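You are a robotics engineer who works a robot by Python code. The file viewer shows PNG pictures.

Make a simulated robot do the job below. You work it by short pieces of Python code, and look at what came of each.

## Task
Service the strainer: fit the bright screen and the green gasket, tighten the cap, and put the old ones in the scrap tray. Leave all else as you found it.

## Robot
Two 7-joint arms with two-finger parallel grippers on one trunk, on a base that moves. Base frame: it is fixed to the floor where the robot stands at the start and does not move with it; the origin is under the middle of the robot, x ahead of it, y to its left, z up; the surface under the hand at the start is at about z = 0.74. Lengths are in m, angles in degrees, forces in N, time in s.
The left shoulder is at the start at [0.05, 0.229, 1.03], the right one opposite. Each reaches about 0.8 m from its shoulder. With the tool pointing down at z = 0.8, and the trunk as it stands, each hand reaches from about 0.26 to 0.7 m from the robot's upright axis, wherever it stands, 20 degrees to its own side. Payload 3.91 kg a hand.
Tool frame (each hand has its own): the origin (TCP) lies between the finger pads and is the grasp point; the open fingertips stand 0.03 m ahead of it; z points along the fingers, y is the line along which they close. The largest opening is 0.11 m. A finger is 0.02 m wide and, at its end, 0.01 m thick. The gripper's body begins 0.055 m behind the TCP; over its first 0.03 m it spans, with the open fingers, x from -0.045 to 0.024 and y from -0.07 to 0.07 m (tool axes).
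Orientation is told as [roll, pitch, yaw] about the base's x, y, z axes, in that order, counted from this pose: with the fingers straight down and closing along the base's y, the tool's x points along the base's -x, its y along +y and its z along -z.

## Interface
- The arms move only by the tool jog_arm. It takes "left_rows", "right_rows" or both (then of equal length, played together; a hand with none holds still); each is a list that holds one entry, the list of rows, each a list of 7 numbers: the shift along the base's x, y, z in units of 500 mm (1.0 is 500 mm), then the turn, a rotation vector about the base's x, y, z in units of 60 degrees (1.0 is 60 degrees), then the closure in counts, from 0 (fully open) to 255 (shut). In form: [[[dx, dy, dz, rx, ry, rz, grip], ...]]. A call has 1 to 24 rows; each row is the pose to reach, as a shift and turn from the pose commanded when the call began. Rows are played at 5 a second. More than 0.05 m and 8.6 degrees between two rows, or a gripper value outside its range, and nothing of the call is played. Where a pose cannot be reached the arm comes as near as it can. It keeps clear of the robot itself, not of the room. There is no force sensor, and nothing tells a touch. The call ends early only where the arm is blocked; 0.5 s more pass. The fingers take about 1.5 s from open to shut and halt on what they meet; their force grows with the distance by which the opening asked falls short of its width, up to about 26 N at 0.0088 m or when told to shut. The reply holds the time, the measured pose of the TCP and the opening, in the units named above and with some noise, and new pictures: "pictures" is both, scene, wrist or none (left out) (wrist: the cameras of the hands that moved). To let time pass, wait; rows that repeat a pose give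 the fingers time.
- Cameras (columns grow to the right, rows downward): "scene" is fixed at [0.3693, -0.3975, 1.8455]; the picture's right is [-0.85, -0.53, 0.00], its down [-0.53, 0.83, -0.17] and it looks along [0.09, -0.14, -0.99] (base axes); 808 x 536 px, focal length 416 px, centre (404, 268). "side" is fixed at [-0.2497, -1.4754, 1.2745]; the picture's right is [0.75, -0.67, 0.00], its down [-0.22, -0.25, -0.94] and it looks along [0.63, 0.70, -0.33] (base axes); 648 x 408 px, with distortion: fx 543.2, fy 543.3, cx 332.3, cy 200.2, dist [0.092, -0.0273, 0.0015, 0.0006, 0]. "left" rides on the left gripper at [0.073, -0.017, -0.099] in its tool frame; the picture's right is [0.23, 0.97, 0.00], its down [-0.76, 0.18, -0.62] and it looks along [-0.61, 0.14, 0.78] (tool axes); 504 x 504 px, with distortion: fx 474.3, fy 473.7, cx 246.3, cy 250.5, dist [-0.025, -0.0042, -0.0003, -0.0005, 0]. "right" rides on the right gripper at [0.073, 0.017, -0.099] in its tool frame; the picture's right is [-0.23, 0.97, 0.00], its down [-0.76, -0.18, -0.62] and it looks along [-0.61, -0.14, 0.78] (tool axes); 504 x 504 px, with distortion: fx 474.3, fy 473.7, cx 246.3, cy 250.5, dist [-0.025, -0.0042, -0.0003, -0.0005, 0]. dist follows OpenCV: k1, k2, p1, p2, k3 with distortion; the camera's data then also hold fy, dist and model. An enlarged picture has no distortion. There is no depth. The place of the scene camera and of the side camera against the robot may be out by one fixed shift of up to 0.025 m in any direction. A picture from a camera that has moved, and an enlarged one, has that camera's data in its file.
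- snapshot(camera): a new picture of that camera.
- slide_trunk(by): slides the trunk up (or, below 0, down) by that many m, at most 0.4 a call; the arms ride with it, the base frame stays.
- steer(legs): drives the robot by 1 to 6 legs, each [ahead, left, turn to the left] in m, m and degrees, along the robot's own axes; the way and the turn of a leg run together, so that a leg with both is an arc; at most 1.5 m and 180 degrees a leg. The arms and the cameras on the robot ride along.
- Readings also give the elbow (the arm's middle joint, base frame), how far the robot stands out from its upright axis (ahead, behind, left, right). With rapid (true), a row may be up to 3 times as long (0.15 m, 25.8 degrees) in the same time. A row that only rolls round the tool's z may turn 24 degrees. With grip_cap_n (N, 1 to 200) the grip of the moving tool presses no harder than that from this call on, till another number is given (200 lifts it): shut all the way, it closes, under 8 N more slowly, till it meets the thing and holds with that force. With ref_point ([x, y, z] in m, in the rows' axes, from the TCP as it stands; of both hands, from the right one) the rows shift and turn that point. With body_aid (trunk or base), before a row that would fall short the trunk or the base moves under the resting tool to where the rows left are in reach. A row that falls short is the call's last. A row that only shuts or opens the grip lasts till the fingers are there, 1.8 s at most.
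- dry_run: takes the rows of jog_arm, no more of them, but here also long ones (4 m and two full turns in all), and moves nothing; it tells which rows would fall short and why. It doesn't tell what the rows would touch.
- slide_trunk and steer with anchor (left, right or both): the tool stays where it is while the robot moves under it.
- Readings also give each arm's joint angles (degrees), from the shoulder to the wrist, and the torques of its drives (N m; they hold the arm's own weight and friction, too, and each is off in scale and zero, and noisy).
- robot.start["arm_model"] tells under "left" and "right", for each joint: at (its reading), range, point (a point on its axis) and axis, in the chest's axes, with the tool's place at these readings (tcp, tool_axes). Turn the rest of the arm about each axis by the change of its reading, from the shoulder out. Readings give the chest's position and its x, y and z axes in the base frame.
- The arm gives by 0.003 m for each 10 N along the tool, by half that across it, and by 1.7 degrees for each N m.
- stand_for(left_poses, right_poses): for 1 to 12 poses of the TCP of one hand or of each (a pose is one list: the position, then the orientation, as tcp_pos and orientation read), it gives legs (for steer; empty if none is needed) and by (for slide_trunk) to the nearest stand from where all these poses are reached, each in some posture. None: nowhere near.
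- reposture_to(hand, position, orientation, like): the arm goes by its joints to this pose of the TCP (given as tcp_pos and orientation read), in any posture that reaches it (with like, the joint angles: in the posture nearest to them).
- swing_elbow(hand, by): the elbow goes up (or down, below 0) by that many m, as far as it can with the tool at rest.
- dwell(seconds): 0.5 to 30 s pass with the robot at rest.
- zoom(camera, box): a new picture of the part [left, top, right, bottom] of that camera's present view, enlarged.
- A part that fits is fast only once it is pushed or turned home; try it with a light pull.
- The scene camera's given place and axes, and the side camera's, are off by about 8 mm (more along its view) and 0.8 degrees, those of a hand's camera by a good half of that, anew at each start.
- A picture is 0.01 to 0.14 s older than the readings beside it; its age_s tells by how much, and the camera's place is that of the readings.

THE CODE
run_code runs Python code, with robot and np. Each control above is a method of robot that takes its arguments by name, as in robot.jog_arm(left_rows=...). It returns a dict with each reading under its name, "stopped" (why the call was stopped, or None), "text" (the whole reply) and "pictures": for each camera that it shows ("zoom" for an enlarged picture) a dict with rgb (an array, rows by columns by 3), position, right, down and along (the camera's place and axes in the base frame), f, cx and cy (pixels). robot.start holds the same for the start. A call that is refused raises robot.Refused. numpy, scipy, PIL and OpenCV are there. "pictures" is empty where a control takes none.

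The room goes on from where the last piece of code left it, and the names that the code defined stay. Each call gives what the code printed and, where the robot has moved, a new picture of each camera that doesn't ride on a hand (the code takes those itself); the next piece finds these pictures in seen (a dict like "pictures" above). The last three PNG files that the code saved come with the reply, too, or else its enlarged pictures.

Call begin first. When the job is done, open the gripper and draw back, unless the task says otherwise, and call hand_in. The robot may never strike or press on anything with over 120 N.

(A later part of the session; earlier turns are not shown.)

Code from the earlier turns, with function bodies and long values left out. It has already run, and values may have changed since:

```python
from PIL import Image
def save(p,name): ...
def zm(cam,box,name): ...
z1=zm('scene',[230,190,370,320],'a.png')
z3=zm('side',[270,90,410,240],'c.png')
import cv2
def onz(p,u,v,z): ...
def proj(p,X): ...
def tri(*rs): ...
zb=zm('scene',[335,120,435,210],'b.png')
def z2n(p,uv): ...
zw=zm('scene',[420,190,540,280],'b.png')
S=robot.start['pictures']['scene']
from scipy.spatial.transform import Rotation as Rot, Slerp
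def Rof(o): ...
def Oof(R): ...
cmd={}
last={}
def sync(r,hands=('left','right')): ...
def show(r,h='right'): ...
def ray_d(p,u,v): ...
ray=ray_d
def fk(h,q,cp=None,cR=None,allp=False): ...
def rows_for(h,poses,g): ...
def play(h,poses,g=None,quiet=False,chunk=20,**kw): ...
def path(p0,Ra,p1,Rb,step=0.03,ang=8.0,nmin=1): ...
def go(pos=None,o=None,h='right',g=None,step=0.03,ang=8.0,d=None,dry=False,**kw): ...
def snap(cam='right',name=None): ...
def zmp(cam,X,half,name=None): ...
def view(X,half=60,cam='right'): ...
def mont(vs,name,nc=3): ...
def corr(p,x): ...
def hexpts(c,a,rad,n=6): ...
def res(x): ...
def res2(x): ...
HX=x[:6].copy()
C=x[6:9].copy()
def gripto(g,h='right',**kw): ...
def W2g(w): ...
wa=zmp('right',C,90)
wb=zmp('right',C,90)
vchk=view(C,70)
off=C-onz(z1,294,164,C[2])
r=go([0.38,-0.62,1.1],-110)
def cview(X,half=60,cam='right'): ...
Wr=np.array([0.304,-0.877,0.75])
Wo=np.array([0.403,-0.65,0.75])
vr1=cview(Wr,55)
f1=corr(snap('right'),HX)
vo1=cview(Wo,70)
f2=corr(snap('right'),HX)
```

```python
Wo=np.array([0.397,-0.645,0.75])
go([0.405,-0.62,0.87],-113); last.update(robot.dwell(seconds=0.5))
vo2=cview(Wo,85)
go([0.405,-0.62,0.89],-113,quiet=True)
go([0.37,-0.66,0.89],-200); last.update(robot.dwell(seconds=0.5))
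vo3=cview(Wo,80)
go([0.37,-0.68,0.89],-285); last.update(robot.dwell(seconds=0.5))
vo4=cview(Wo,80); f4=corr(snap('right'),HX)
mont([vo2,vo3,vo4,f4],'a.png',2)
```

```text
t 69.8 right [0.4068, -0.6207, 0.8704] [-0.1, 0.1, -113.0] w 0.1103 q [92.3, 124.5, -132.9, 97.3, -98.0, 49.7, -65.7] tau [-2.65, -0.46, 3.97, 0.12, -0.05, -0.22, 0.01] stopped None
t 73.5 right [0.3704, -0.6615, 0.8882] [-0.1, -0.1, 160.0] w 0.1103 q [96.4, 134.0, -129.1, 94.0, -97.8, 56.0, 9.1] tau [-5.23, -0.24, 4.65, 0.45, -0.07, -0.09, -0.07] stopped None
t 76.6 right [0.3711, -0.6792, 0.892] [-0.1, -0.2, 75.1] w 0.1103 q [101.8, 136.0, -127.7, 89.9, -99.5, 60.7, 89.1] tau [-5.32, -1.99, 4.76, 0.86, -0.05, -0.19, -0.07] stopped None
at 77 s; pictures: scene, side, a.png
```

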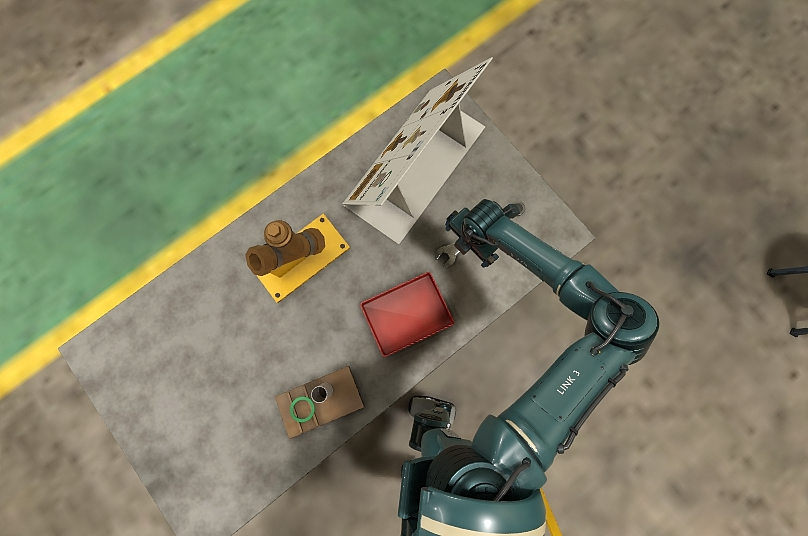

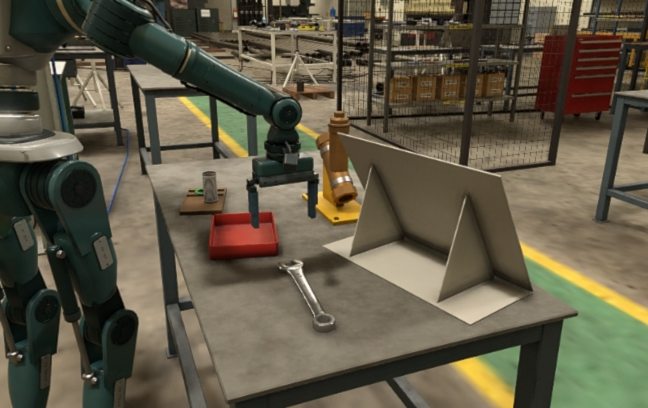

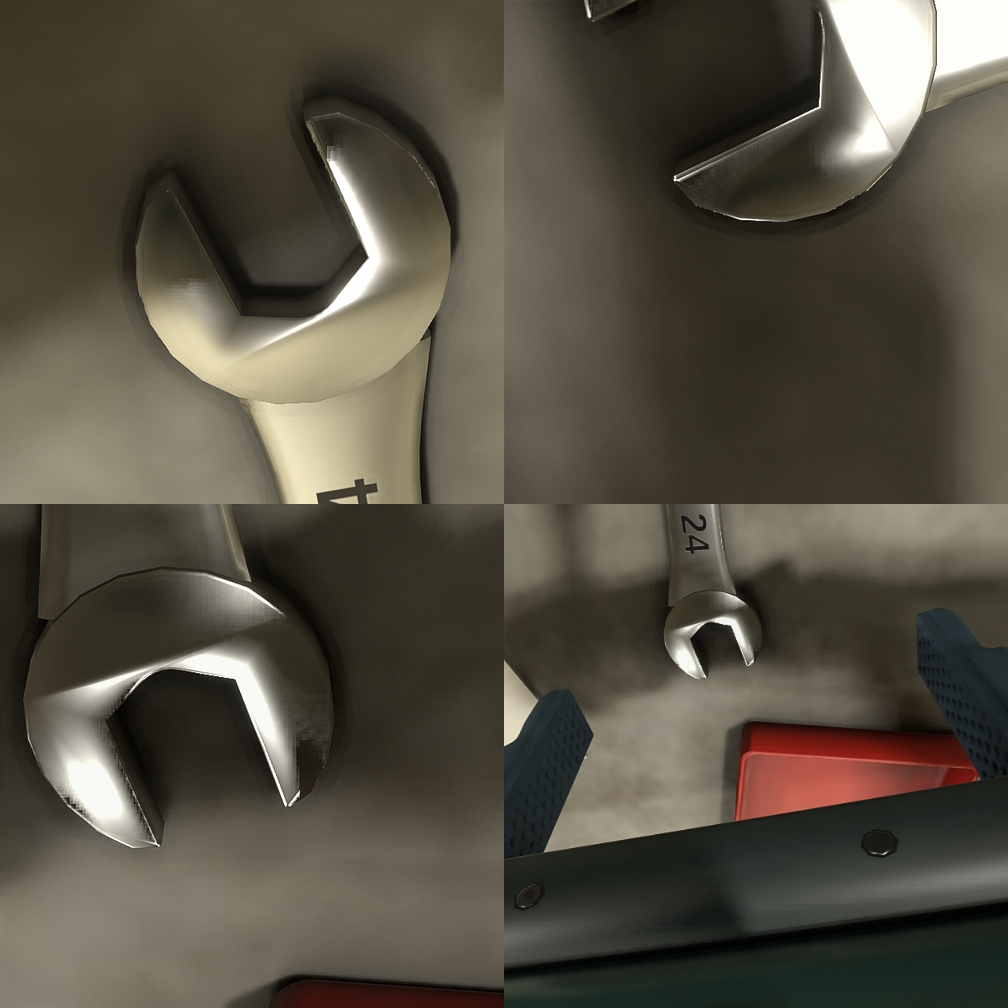

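```python
At=tri(ray(vo2,168,186),ray(vo4,289,302),ray(vo3,172,179),ray(vo1,89,60))
Ai=tri(ray(vo2,242,316),ray(vo4,235,175),ray(vo3,316,107),ray(vo1,179,235))
Bt=tri(ray(vo2,309,121),ray(vo4,158,342),ray(vo3,86,19))
Bi=tri(ray(vo2,368,257),ray(vo4,107,216),ray(vo1,331,155))
Th=tri(ray(vo2,318,312),ray(vo4,160,168))
for n,v in zip('At Ai Bt Bi Th'.split(),(At,Ai,Bt,Bi,Th)): print(n,v)
print('width',np.linalg.norm(Ai[0]-Bi[0]),np.linalg.norm(At[0]-Bt[0]))
d=(At[0]+Bt[0]-Ai[0]-Bi[0])/2; print('slot dir',np.degrees(np.arctan2(d[1],d[0])),np.linalg.norm(d))
for z in (0.748,0.751,0.754): print('ring',onz(vr1,212,224,z))
print(tri(ray(vr1,212,224),ray(corr(seen_r,HX),307,232)) if 'seen_r' in globals() else '')
go([0.305,-0.845,0.89],-285); last.update(robot.dwell(seconds=0.5))
vr2=cview(onz(vr1,212,224,0.752),70)
go([0.335,-0.80,0.89],-200); last.update(robot.dwell(seconds=0.5))
f5=corr(snap('right'),HX)
mont([vr2,f5],'a.png',2)
```

```text
At (array([ 0.3944, -0.6296,  0.7494]), [0.0008, 0.0005, 0.0005, 0.0008])
Ai (array([ 0.3906, -0.6562,  0.7505]), [0.001, 0.0004, 0.0005, 0.0009])
Bt (array([ 0.4197, -0.6344,  0.7509]), [0.0006, 0.0004, 0.0003])
Bi (array([ 0.415 , -0.6602,  0.7497]), [0.0009, 0.0007, 0.0008])
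Th (array([ 0.4018, -0.6641,  0.7506]), [0.0009, 0.0009])
width 0.024700792839240947 0.025868125892403233
slot dir 80.82823949295637 0.02657076495867058
ring [ 0.3024 -0.877   0.748 ]
ring [ 0.3034 -0.8751  0.751 ]
ring [ 0.3043 -0.8732  0.754 ]

t 79.4 right [0.3044, -0.8453, 0.8903] [-0.1, -0.2, 75.1] w 0.1103 q [116.0, 127.0, -129.5, 36.9, -84.7, 66.9, 44.2] tau [-5.95, -7.05, 2.4, -1.02, -0.06, -0.25, -0.03] stopped None
t 82.5 right [0.3364, -0.7981, 0.8896] [0.3, 0.1, 160.0] w 0.1103 q [110.0, 131.2, -127.2, 57.2, -89.8, 64.5, -24.5] tau [-5.83, -5.15, 3.56, -0.75, -0.03, -0.21, -0.05] stopped None
at 83 s; pictures: scene, side, a.png
```

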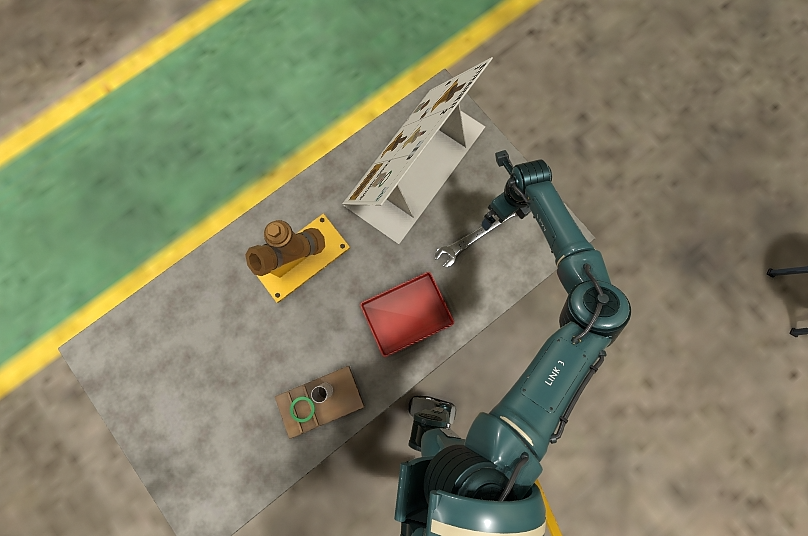

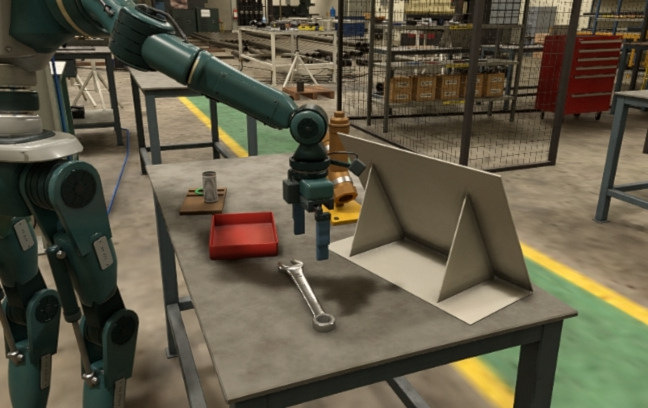

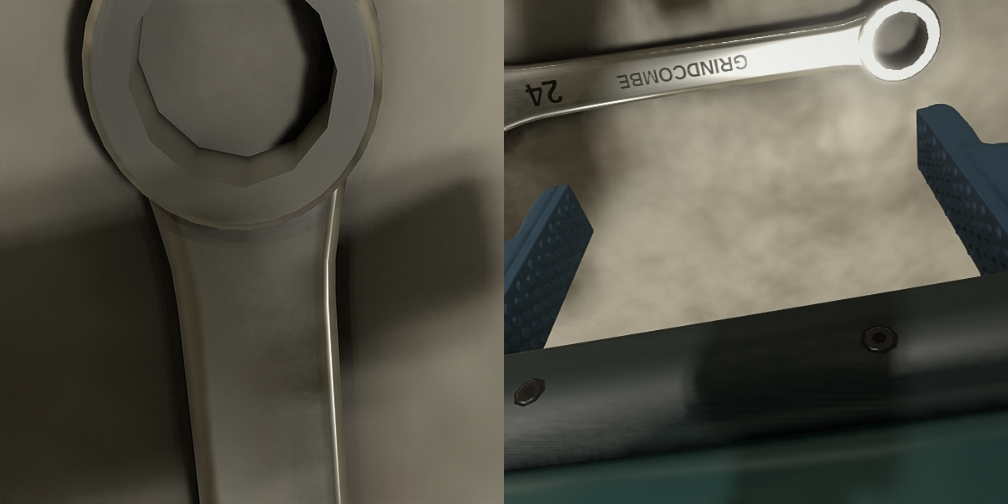

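```python
Rg=tri(ray(vr1,212,224),ray(vr2,231,77),ray(f5,397,39)); print(Rg)
sl=np.array([np.cos(np.radians(80.8)),np.sin(np.radians(80.8)),0])
Wh=(Ai[0]+Bi[0])/2+sl*0.0069; Wh[2]=0.745
hd=Wh-Rg[0]; hd[2]=0; print(np.linalg.norm(hd)); hd/=np.linalg.norm(hd); phiW=np.degrees(np.arctan2(hd[1],hd[0])); print(Wh,phiW)
G=Wh-0.125*hd; print(G)
go([G[0],G[1],0.92],phiW-180,quiet=True)
r=robot.slide_trunk(by=-0.06); sync(r); show(r)
gripto(W2g(0.05),quiet=True)
go([G[0],G[1],0.80],phiW-180); last.update(robot.dwell(seconds=0.5))
wv=corr(snap('right'),HX)
im=wv['rgb'].copy()
for k in np.arange(-0.06,0.061,0.01):
    u,v=proj(wv,np.r_[G[:2],0.749]+hd*k); cv2.circle(im,(int(u),int(v)),2,(255,0,0),-1)
Image.fromarray(im).save('a.png')
zm('side',[255,240,355,340],'b.png');
```

```text
(array([ 0.306 , -0.8708,  0.7568]), [0.0008, 0.0008, 0.0013])
0.24025681731120305
[ 0.4039 -0.6514  0.745 ] 65.94261107537513
[ 0.353  -0.7655  0.745 ]
t 86.8 right [0.3517, -0.7656, 0.8612] [-0.1, 0.0, -114.1] w 0.1103 q [102.0, 133.7, -121.1, 71.8, -91.3, 66.4, -100.0] tau [-5.32, -3.11, 4.49, -0.67, -0.05, -0.25, -0.06] stopped None
t 89.7 right [0.356, -0.7656, 0.8013] [-0.1, 0.1, -114.1] w 0.0502 q [111.6, 131.0, -133.3, 63.1, -91.2, 60.2, -103.1] tau [-5.11, -5.0, 3.73, -0.39, -0.05, -0.26, 0.07] stopped None
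at 90 s; pictures: scene, side, a.png, b.png
```

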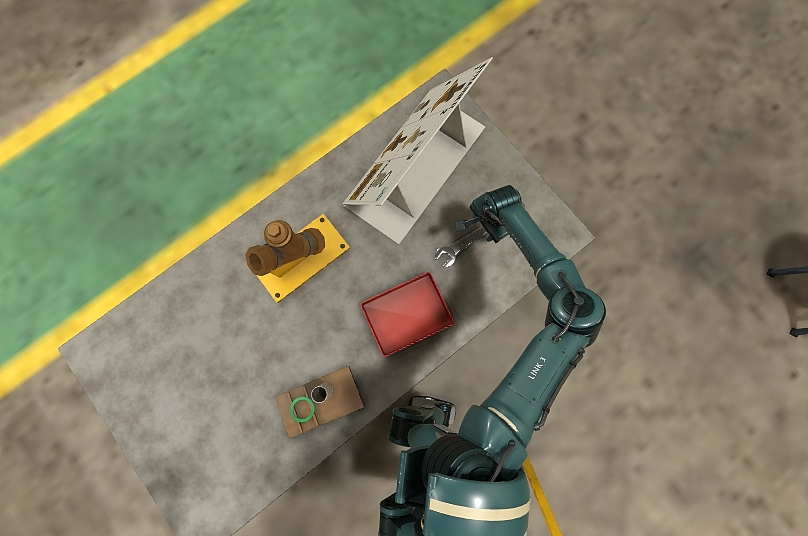

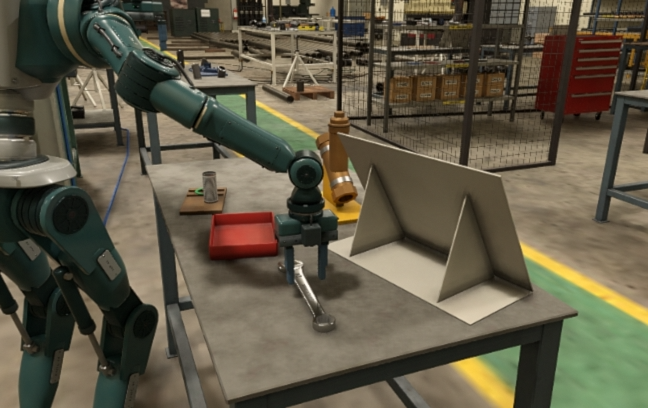

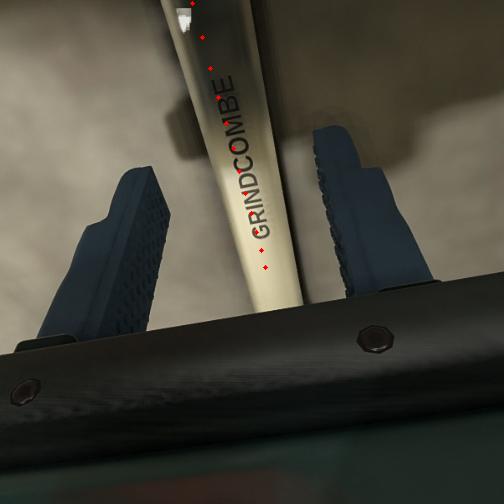

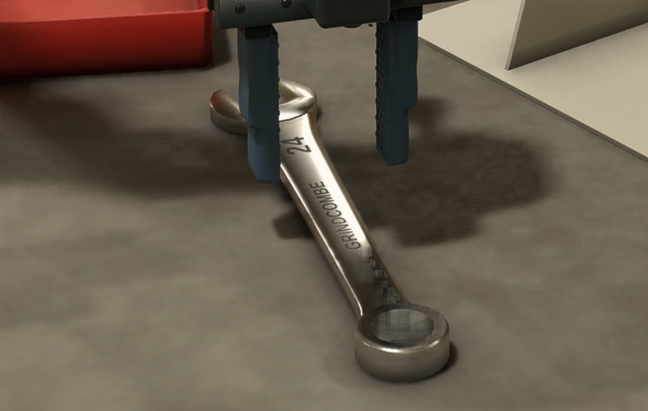

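```python
def meas(h='right',n=3):
    P=[];Q=[];T=[];Rs=[]
    for i in range(n):
        r=robot.dwell(seconds=0.5); last.update(r); P.append(r[h+'_tcp_pos']);T.append(r[h+'_joint torques']);Rs.append(Rof(r[h+'_orientation']))
    return np.mean(P,0),Rot.from_matrix(Rs).mean().as_matrix(),np.mean(T,0)
def resync(h='right',n=4):
    p,R,T=meas(h,n); cmd[h]=[p,R]; return p,Oof(R)
def jac(h='right'):
    P,R,pts,axs=fk(h,last[h+'_joint angles'],allp=True)
    return np.array([np.r_[np.cross(a,P-p),a] for p,a in zip(pts,axs)])
def wrench_est(dT,h='right'):
    J=jac(h); w=np.array([0.4,0.4,0.2,0.25,0.06,0.06,0.04])
    return np.linalg.lstsq(J/w[:,None],dT/w,rcond=None)[0]
print(resync())
go([0.355,-0.7664,0.779],phiW-180,step=0.01)
p,R,T0=meas()
for z in (0.775,0.773,0.7715,0.770):
    go([0.355,-0.7664,z],quiet=True); p,R,T=meas(); F=wrench_est(T-T0); print(z,p,F)
    if F[2]<-4: break
zm('side',[275,260,345,330],'b.png'); snap('right','a.png');
```

```text
(array([ 0.3559, -0.7656,  0.8014]), array([  -0.1,    0. , -114.1]))
t 93.3 right [0.353, -0.7655, 0.778] [0.0, 0.1, -114.0] w 0.0502 q [117.2, 131.1, -137.2, 58.7, -92.7, 59.1, -105.1] tau [-4.32, -5.59, 3.53, -0.46, -0.07, -0.22, -0.02] stopped None
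0.775 [ 0.3536 -0.7671  0.7742] [-0.1927  1.1093  0.5311 -0.2154 -0.0515 -0.0064]
0.773 [ 0.3541 -0.7657  0.7717] [ 0.9502 -0.4529 -0.7207  0.0715  0.1663  0.0134]
0.7715 [ 0.3528 -0.7663  0.7706] [ 1.2232 -1.0122 -1.1034  0.218   0.2135  0.0262]
0.77 [ 0.3528 -0.7663  0.7702] [ 1.6261 -0.6262 -3.2655  0.1345  0.2266  0.02  ]
at 103 s; pictures: scene, side, b.png, a.png
```

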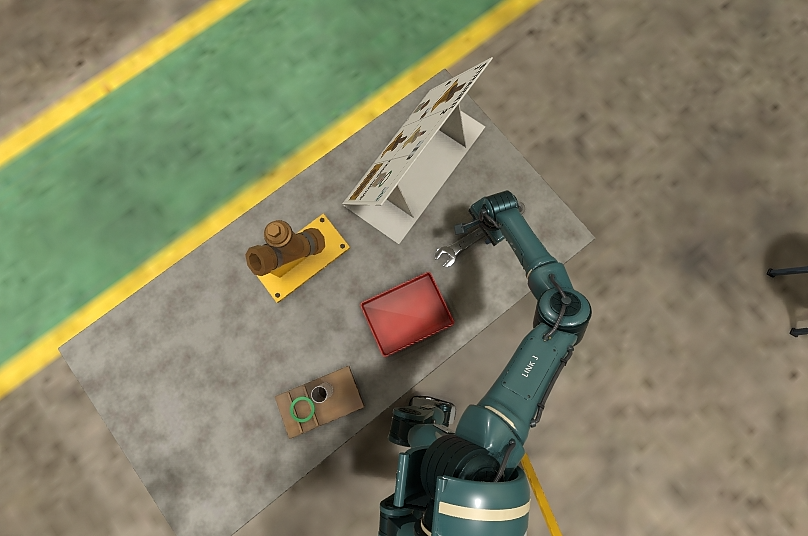

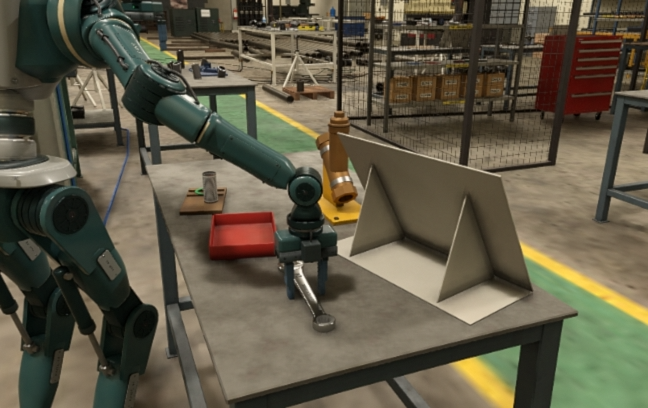

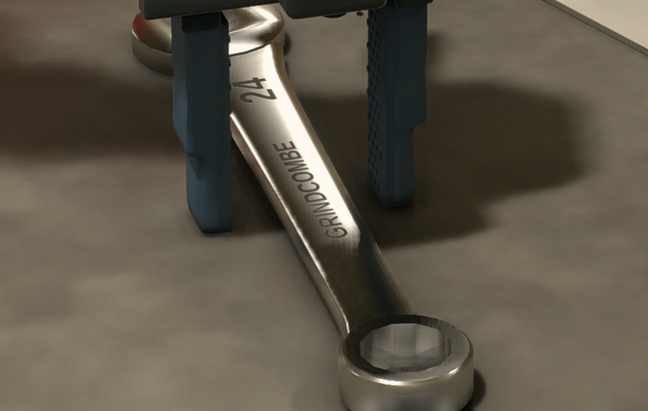

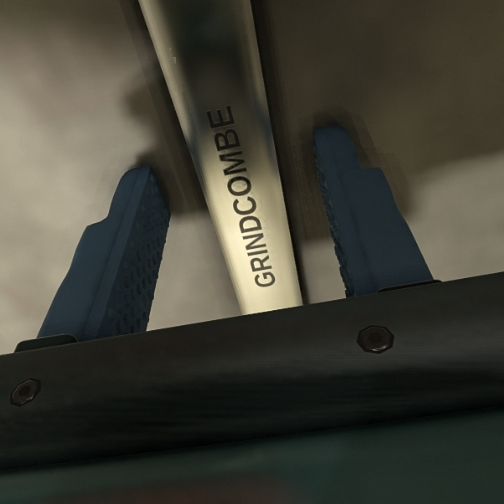

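```python
go(d=[0,0,0.0015],quiet=True)
gripto(255)
pG,RG,_=meas(); print(pG,Oof(RG))
g1=snap('right'); k1=zm('side',[265,245,355,335],'b.png')
sc1=zm('scene',[420,190,540,280],'c.png')
go(d=[0,0,0.03],step=0.008)
p,R,T=meas()
g2=snap('right'); k2=zm('side',[265,235,355,325],'b.png')
mont([g1,g2],'a.png',2); mont([k1,k2],'b.png',2); save(sc1,'c.png')
```

```text
t 104.4 right [0.3527, -0.7662, 0.7703] [0.1, -0.1, -114.1] w 0.0247 q [119.0, 130.9, -138.8, 56.9, -92.6, 58.6, -105.9] tau [-4.71, -6.47, 3.51, -0.5, 0.01, -0.19, -0.07] stopped None
[ 0.3527 -0.7662  0.7703] [   0.1   -0.1 -114.1]
t 107.1 right [0.3542, -0.7662, 0.8013] [0.0, -0.1, -114.2] w 0.0246 q [111.8, 131.2, -133.2, 62.7, -91.5, 60.3, -103.5] tau [-5.67, -4.68, 4.76, -0.03, 0.07, -0.04, 0.03] stopped None
at 109 s; pictures: scene, side, a.png, b.png, c.png
```

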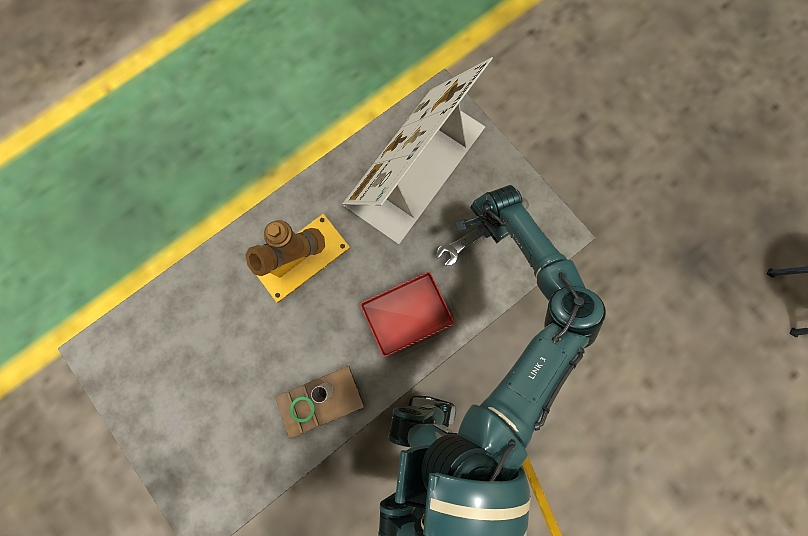

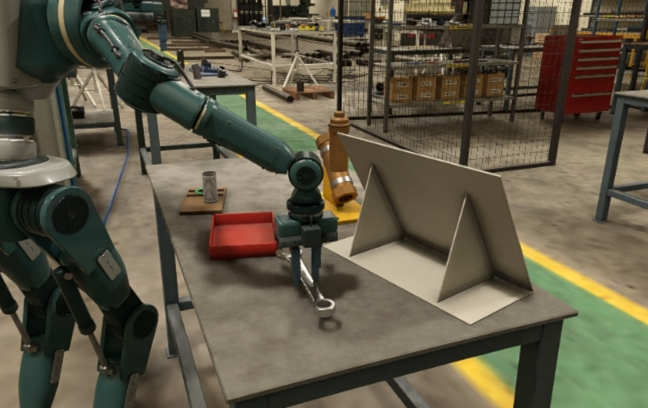

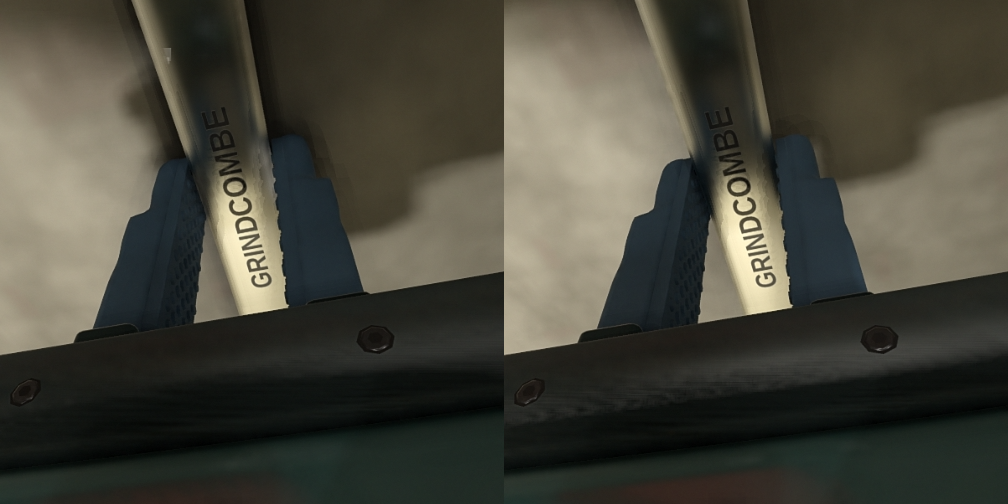

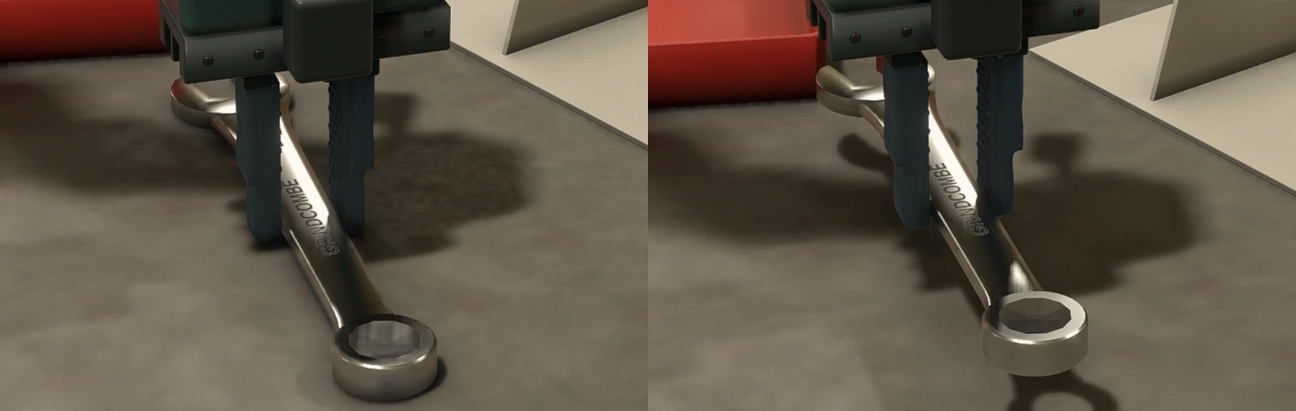

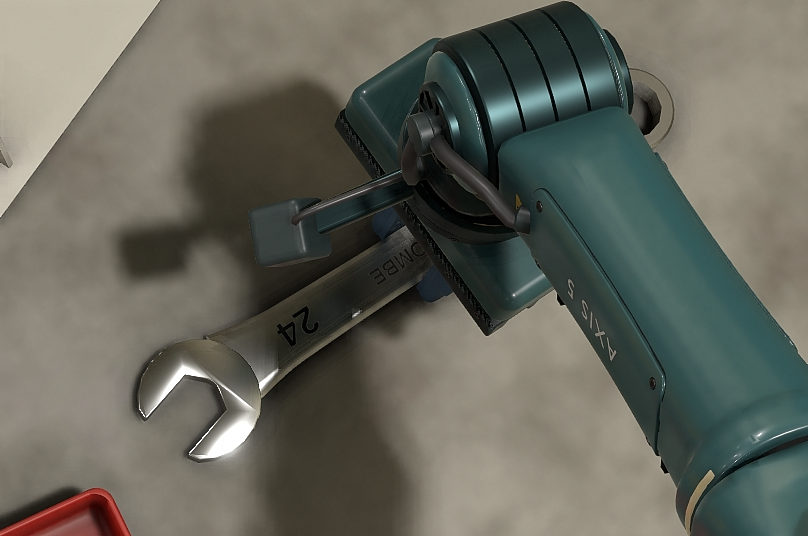

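```python
Wh0=Wh.copy(); G0=pG.copy(); yaw0=-114.1
Wh=Wh0+np.array([-0.0016,0.0009,0])
wt=RG.T@(Wh-pG); print('head in tool',wt)
dsl=194.9
def wpose(slot,hexpt):
    R=Rof([0,0,slot-dsl]); return np.array(hexpt)-R@wt,R
def uv_(a): return np.array([np.cos(np.radians(a)),np.sin(np.radians(a)),0])
go([0.355,-0.70,0.95],step=0.025,quiet=True)
go([0.38,-0.58,1.12],step=0.025,quiet=True)
go([0.48,-0.40,1.12],-180,step=0.025,ang=6,quiet=True)
p,R=wpose(-50,np.r_[C[:2],1.04]-0.04*uv_(-50))
r=go(p,R,step=0.02,ang=6); print(r['text'])
```

```text
head in tool [ 0.1259 -0.002   0.0251]
t 118.1 right [0.6446, -0.3111, 1.0638] [0.3, -0.1, 115.3] w 0.0245 q [54.5, 68.4, -39.3, 97.6, -100.4, 108.6, 111.8] tau [11.04, 6.8, 6.2, 1.37, 0.02, -0.22, 0.04] stopped None
time: 118.1
left_tcp_pos: [0.4959, 0.1338, 1.1655]
left_orientation: [-0.1, 0.0, 25.1]
left_width: 0.1098
left_joint angles: [102.6, 16.9, -83.7, 79.8, -79.7, 101.7, -115.4]
left_joint torques: [12.0, 0.51, 4.42, -1.02, 0.14, -0.12, -0.08]
left_elbow: [0.2569, 0.3071, 1.292]
right_tcp_pos: [0.6446, -0.3111, 1.0638]
right_orientation: [0.3, -0.1, 115.3]
right_width: 0.0245
right_joint angles: [54.5, 68.4, -39.3, 97.6, -100.4, 108.6, 111.8]
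right_joint torques: [11.04, 6.8, 6.2, 1.37, 0.02, -0.22, 0.04]
right_elbow: [0.4383, -0.5052, 1.1635]
right joints allow a turn about the tool's z of: [60.0, -280.0]
trunk travel left (down, up): [-0.444, 0.059]
robot x, y, heading: [0.0697, -0.111, 24.8]
stands out: [0.533, 0.295, 0.363, 0.58]
chest position: [0.0716, -0.112, 1.2237]
chest axes: [[0.9054, 0.4245, 0.0], [-0.4245, 0.9054, 0.0003], [0.0002, -0.0003, 1.0]]
at 118 s; pictures: scene, side
```

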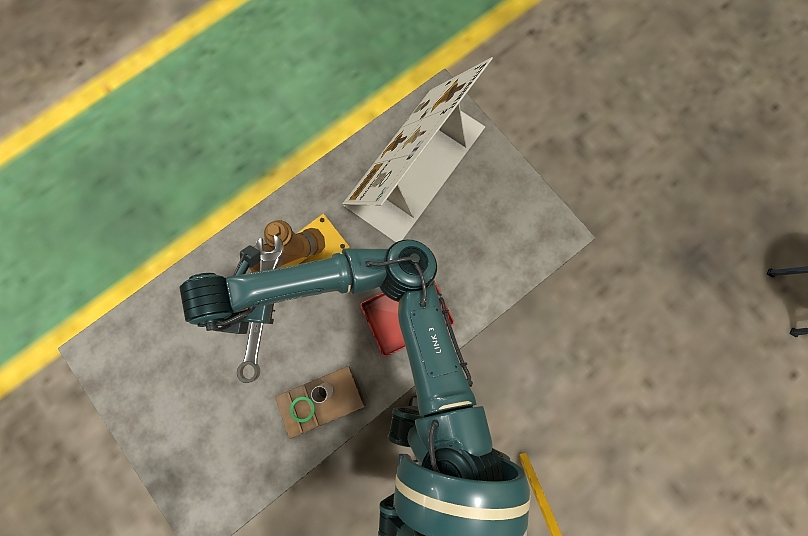

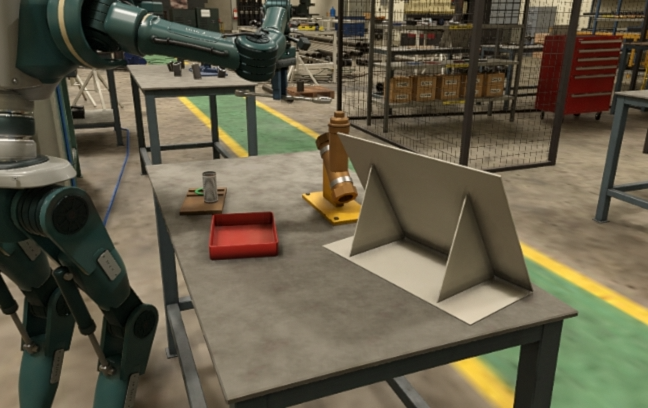

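```python
print('placard top',tri(ray(zb,383,505),ray(z3,319,117)))
r=robot.swing_elbow(hand='right',by=0.07); show(r); print(r['right_elbow'])
print(resync())
p,R=wpose(-50,np.r_[C[:2],1.012]-0.045*uv_(-50))
r=go(p,R,step=0.01); print(r['right_elbow'])
meas(n=1)
def look2(a='a.png',b='b.png'):
    s_=zm('scene',[232,205,322,265],a); d_=zm('side',[285,85,375,142],b); return s_,d_
sc,sd=look2()
```

```text
placard top (array([ 0.5524, -0.6013,  1.0183]), [0.0023, 0.0023])
t 120.0 right [0.6438, -0.3116, 1.0624] [0.2, 0.0, 115.3] w 0.0245 q [88.7, 74.7, -83.5, 97.8, -89.5, 95.4, 112.9] tau [12.03, 0.22, 6.81, -0.19, -0.08, -0.19, -0.01] stopped None
[0.4316, -0.5235, 1.2254]
(array([ 0.6453, -0.3126,  1.0642]), array([  0.2,   0. , 115.3]))
t 123.0 right [0.6407, -0.31, 1.0363] [0.2, -0.1, 115.3] w 0.0245 q [85.8, 75.0, -84.5, 98.8, -90.7, 91.7, 113.6] tau [11.25, 0.67, 6.59, -0.27, -0.12, -0.06, -0.04] stopped None
[0.4281, -0.5228, 1.2202]
at 124 s; pictures: scene, side, a.png, b.png
```

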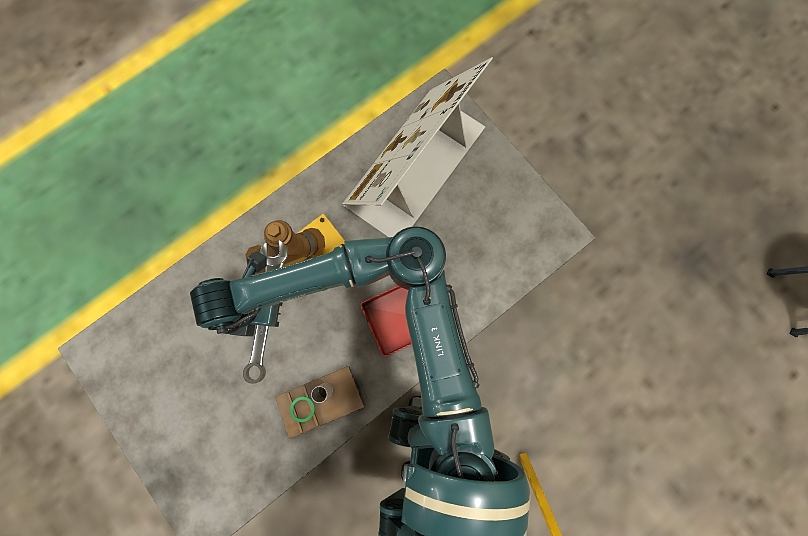

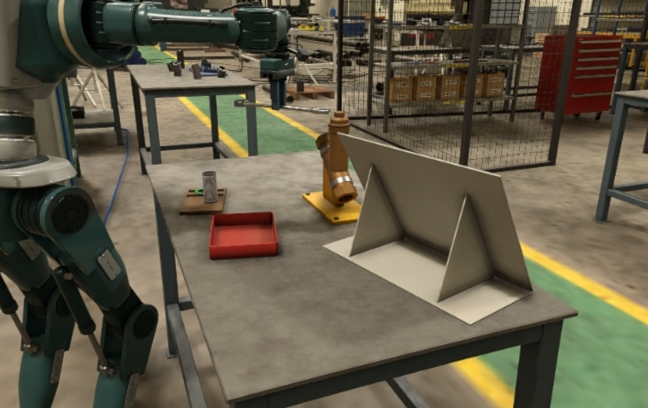

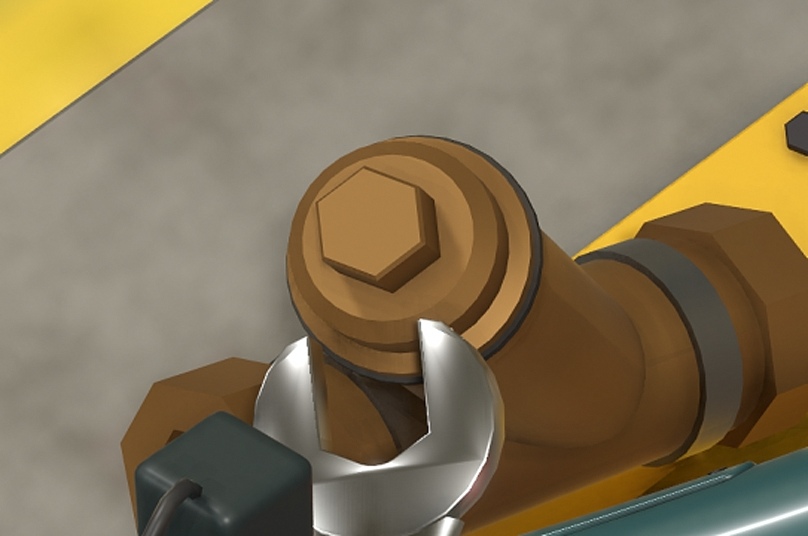

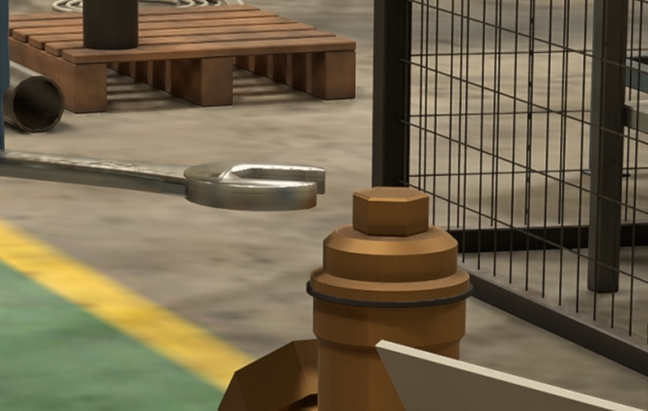

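```python
p,R=wpose(-50,np.r_[C[:2],1.0025]-0.04*uv_(-50))
r=go(p,R,step=0.01); meas(n=1)
sc,sd=look2()
big=cv2.resize(sc['rgb'][140:500,230:530],None,fx=3,fy=3,interpolation=cv2.INTER_CUBIC); Image.fromarray(big).save('a.png')
```

```text
t 124.3 right [0.6449, -0.3127, 1.0271] [0.2, 0.0, 115.3] w 0.0245 q [84.8, 75.1, -84.9, 98.1, -91.2, 90.4, 112.8] tau [10.7, 0.87, 6.13, 0.41, -0.17, -0.18, 0.04] stopped None
at 125 s; pictures: scene, side, b.png, a.png
```

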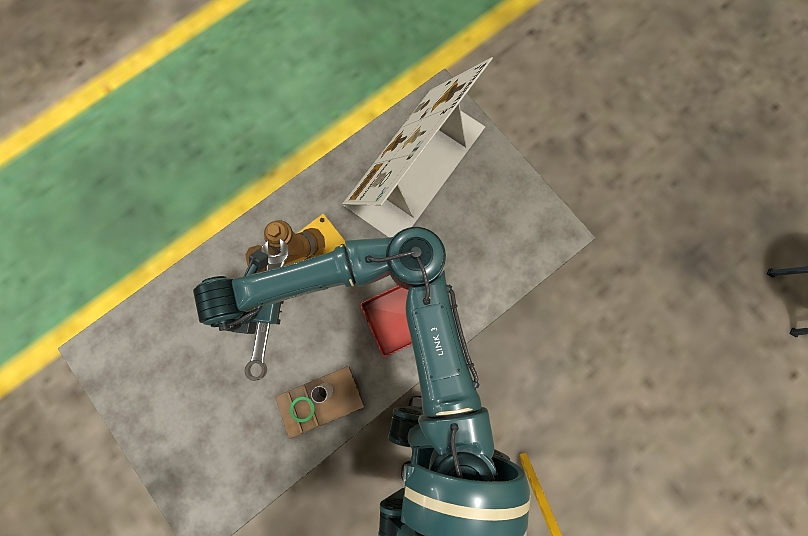

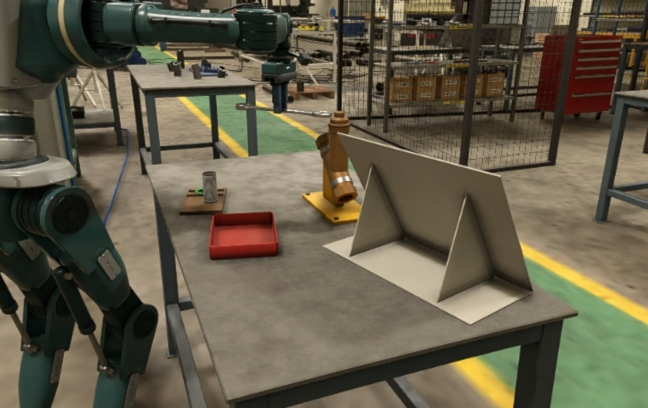

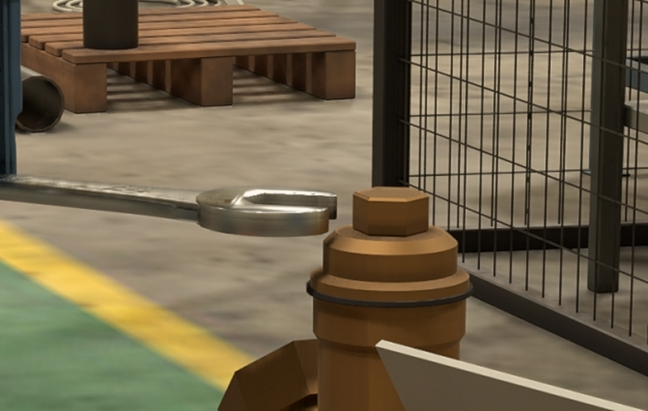

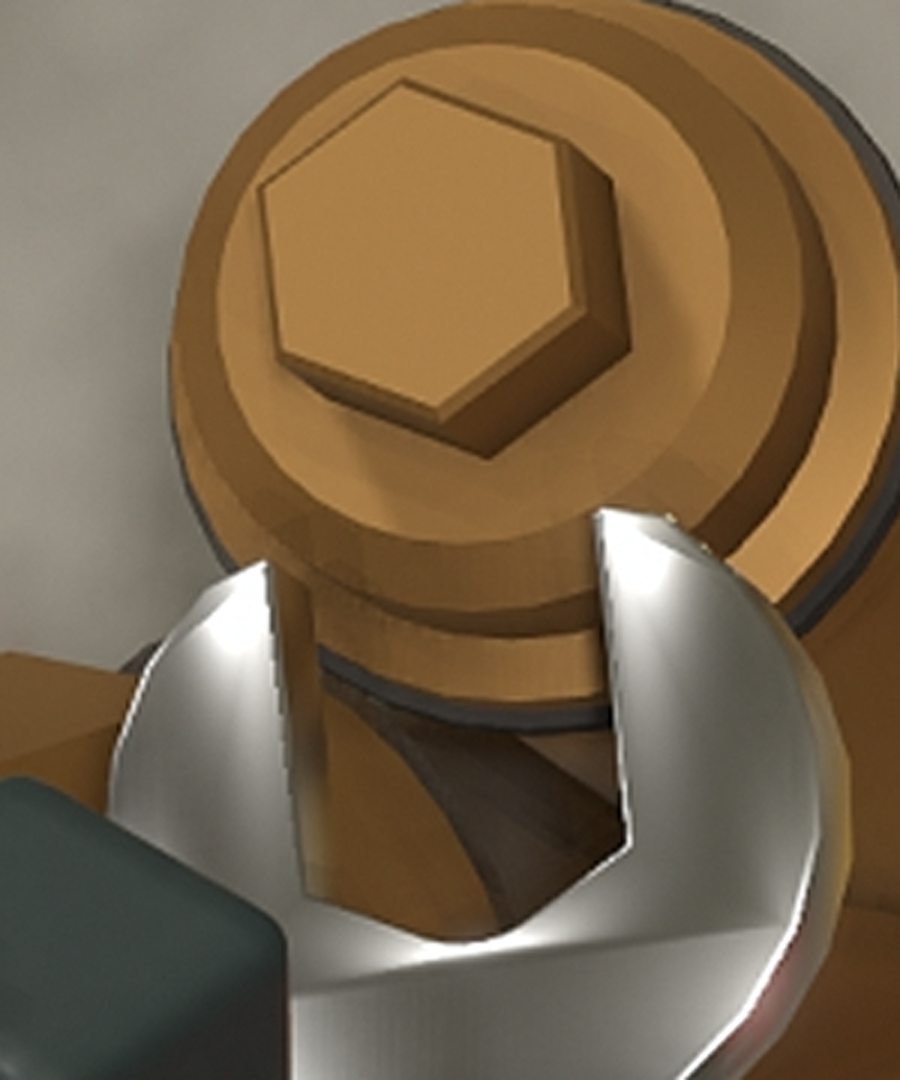

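```python
def bp(u,v,z,p=None,x0=230,y0=140,k=3): return onz(p or sc,x0+(u+0.5)/k-0.5,y0+(v+0.5)/k-0.5,z)
hx=np.array([bp(*uv,1.009) for uv in [(404,85),(555,144),(570,303),(437,408),(282,349),(265,190)]])
hc=hx.mean(0); off=C-hc; print('off',off)
ang=np.degrees(np.arctan2((hx-hc)[:,1],(hx-hc)[:,0])); print(ang,(ang%60).mean(),np.linalg.norm(hx-hc,axis=1))
jw=np.array([bp(*uv,1.0075) for uv in [(267,565),(305,893),(598,512),(630,845)]])-hc
s_=uv_(-50); n_=uv_(40)
print(jw@s_,jw@n_)
dd=(jw[0]+jw[2]-jw[1]-jw[3])/2; print(np.degrees(np.arctan2(dd[1],dd[0])))
```

```text
off [ 0.0094 -0.0171  0.0001]
[ -49.6207 -108.7989 -168.4355  131.4781   71.1689   12.0234] 11.302570121142972 [0.013  0.013  0.0127 0.013  0.013  0.0129]
[-0.0232 -0.0493 -0.0224 -0.0489] [ 0.0141  0.0133 -0.0115 -0.0117]
-48.85383421413143
at 125 s; pictures: none, as the robot has not moved
```

```python
go(d=-0.001*n_+0.006*s_,quiet=True); p,R,T0=meas()
for k in range(4):
    go(d=0.005*s_,step=0.003,quiet=True); p,R,T=meas(n=2); F=wrench_est(T-T0); print(k,(p-cmd['right'][0])*1000,F)
    if np.linalg.norm(F[:2])>5: break
sc,sd=look2()
```

```text
0 [-1.0912  0.7912 -0.9768] [-1.3249 -0.1944 -0.3377  0.0241 -0.2447  0.0119]
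1 [-1.8052  0.1714 -0.9268] [ 0.3537  1.1549  0.3328 -0.079   0.0063  0.132 ]
2 [-2.7191  0.7516  0.5732] [-0.3364  0.1002  0.1077  0.0835 -0.1331  0.0715]
3 [-2.033  -1.4181  0.1732] [-1.8388 -0.4749 -0.5548  0.0736 -0.3907  0.0171]
at 134 s; pictures: scene, side, a.png, b.png
```

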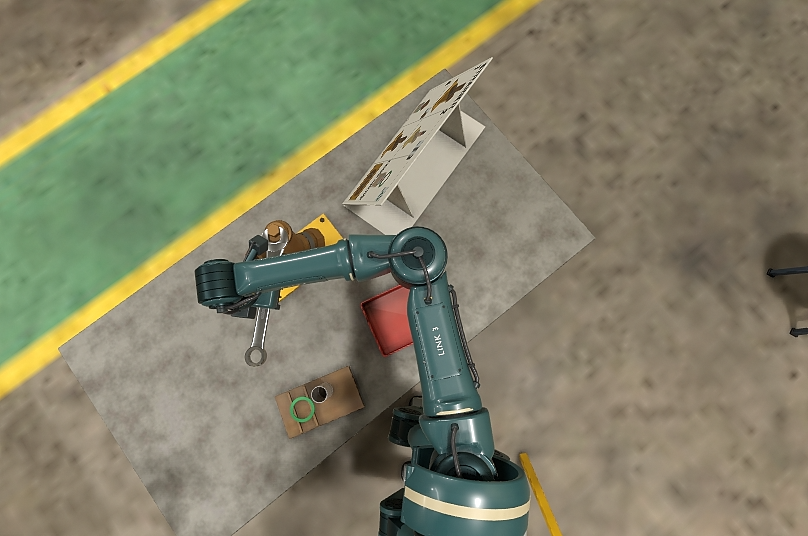

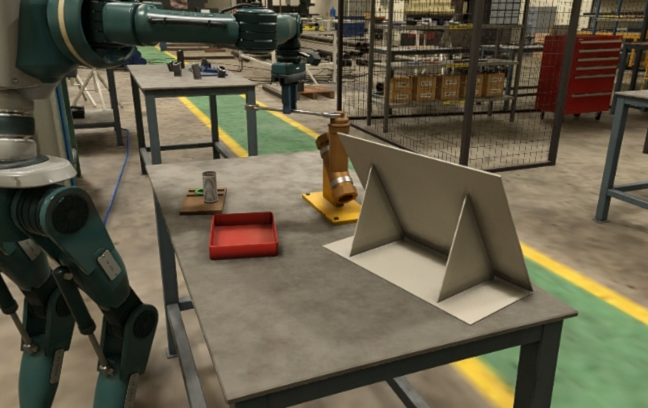

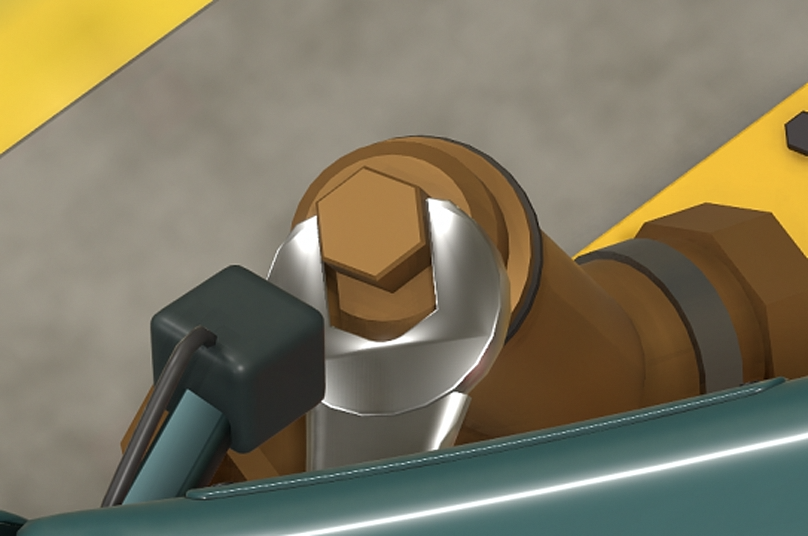

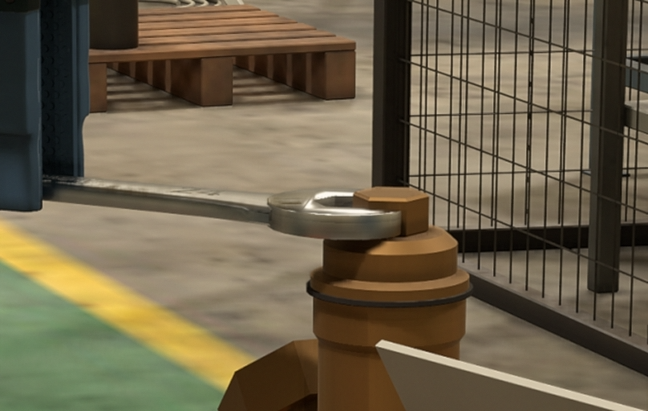

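```python
for k in range(3):
    go(d=0.005*s_,step=0.003,quiet=True); p,R,T=meas(n=2); F=wrench_est(T-T0); print(k,(p-cmd['right'][0])*1000,F)
    if np.linalg.norm(F[:2])>5: break
sc,sd=look2()
print(cmd['right'][0],p,Oof(R), R.T@(np.r_[C[:2],1.0025]-p))
```

```text
0 [-3.147   0.4121 -0.4768] [-0.9401 -0.8741  0.0297  0.2031 -0.2337  0.0462]
1 [-1.0609 -0.2577 -0.6768] [-1.2408 -0.4661  0.012   0.1118 -0.2763  0.0115]
2 [-2.3748  1.4725  0.8232] [ 2.5808 -4.0146 -0.3359  0.0888 -0.2222  0.2205]
[ 0.6708 -0.3453  1.0276] [ 0.6684 -0.3438  1.0284] [  0.3  -0.2 115.1] [ 0.1271 -0.0044  0.0254]
at 139 s; pictures: scene, side, a.png, b.png
```

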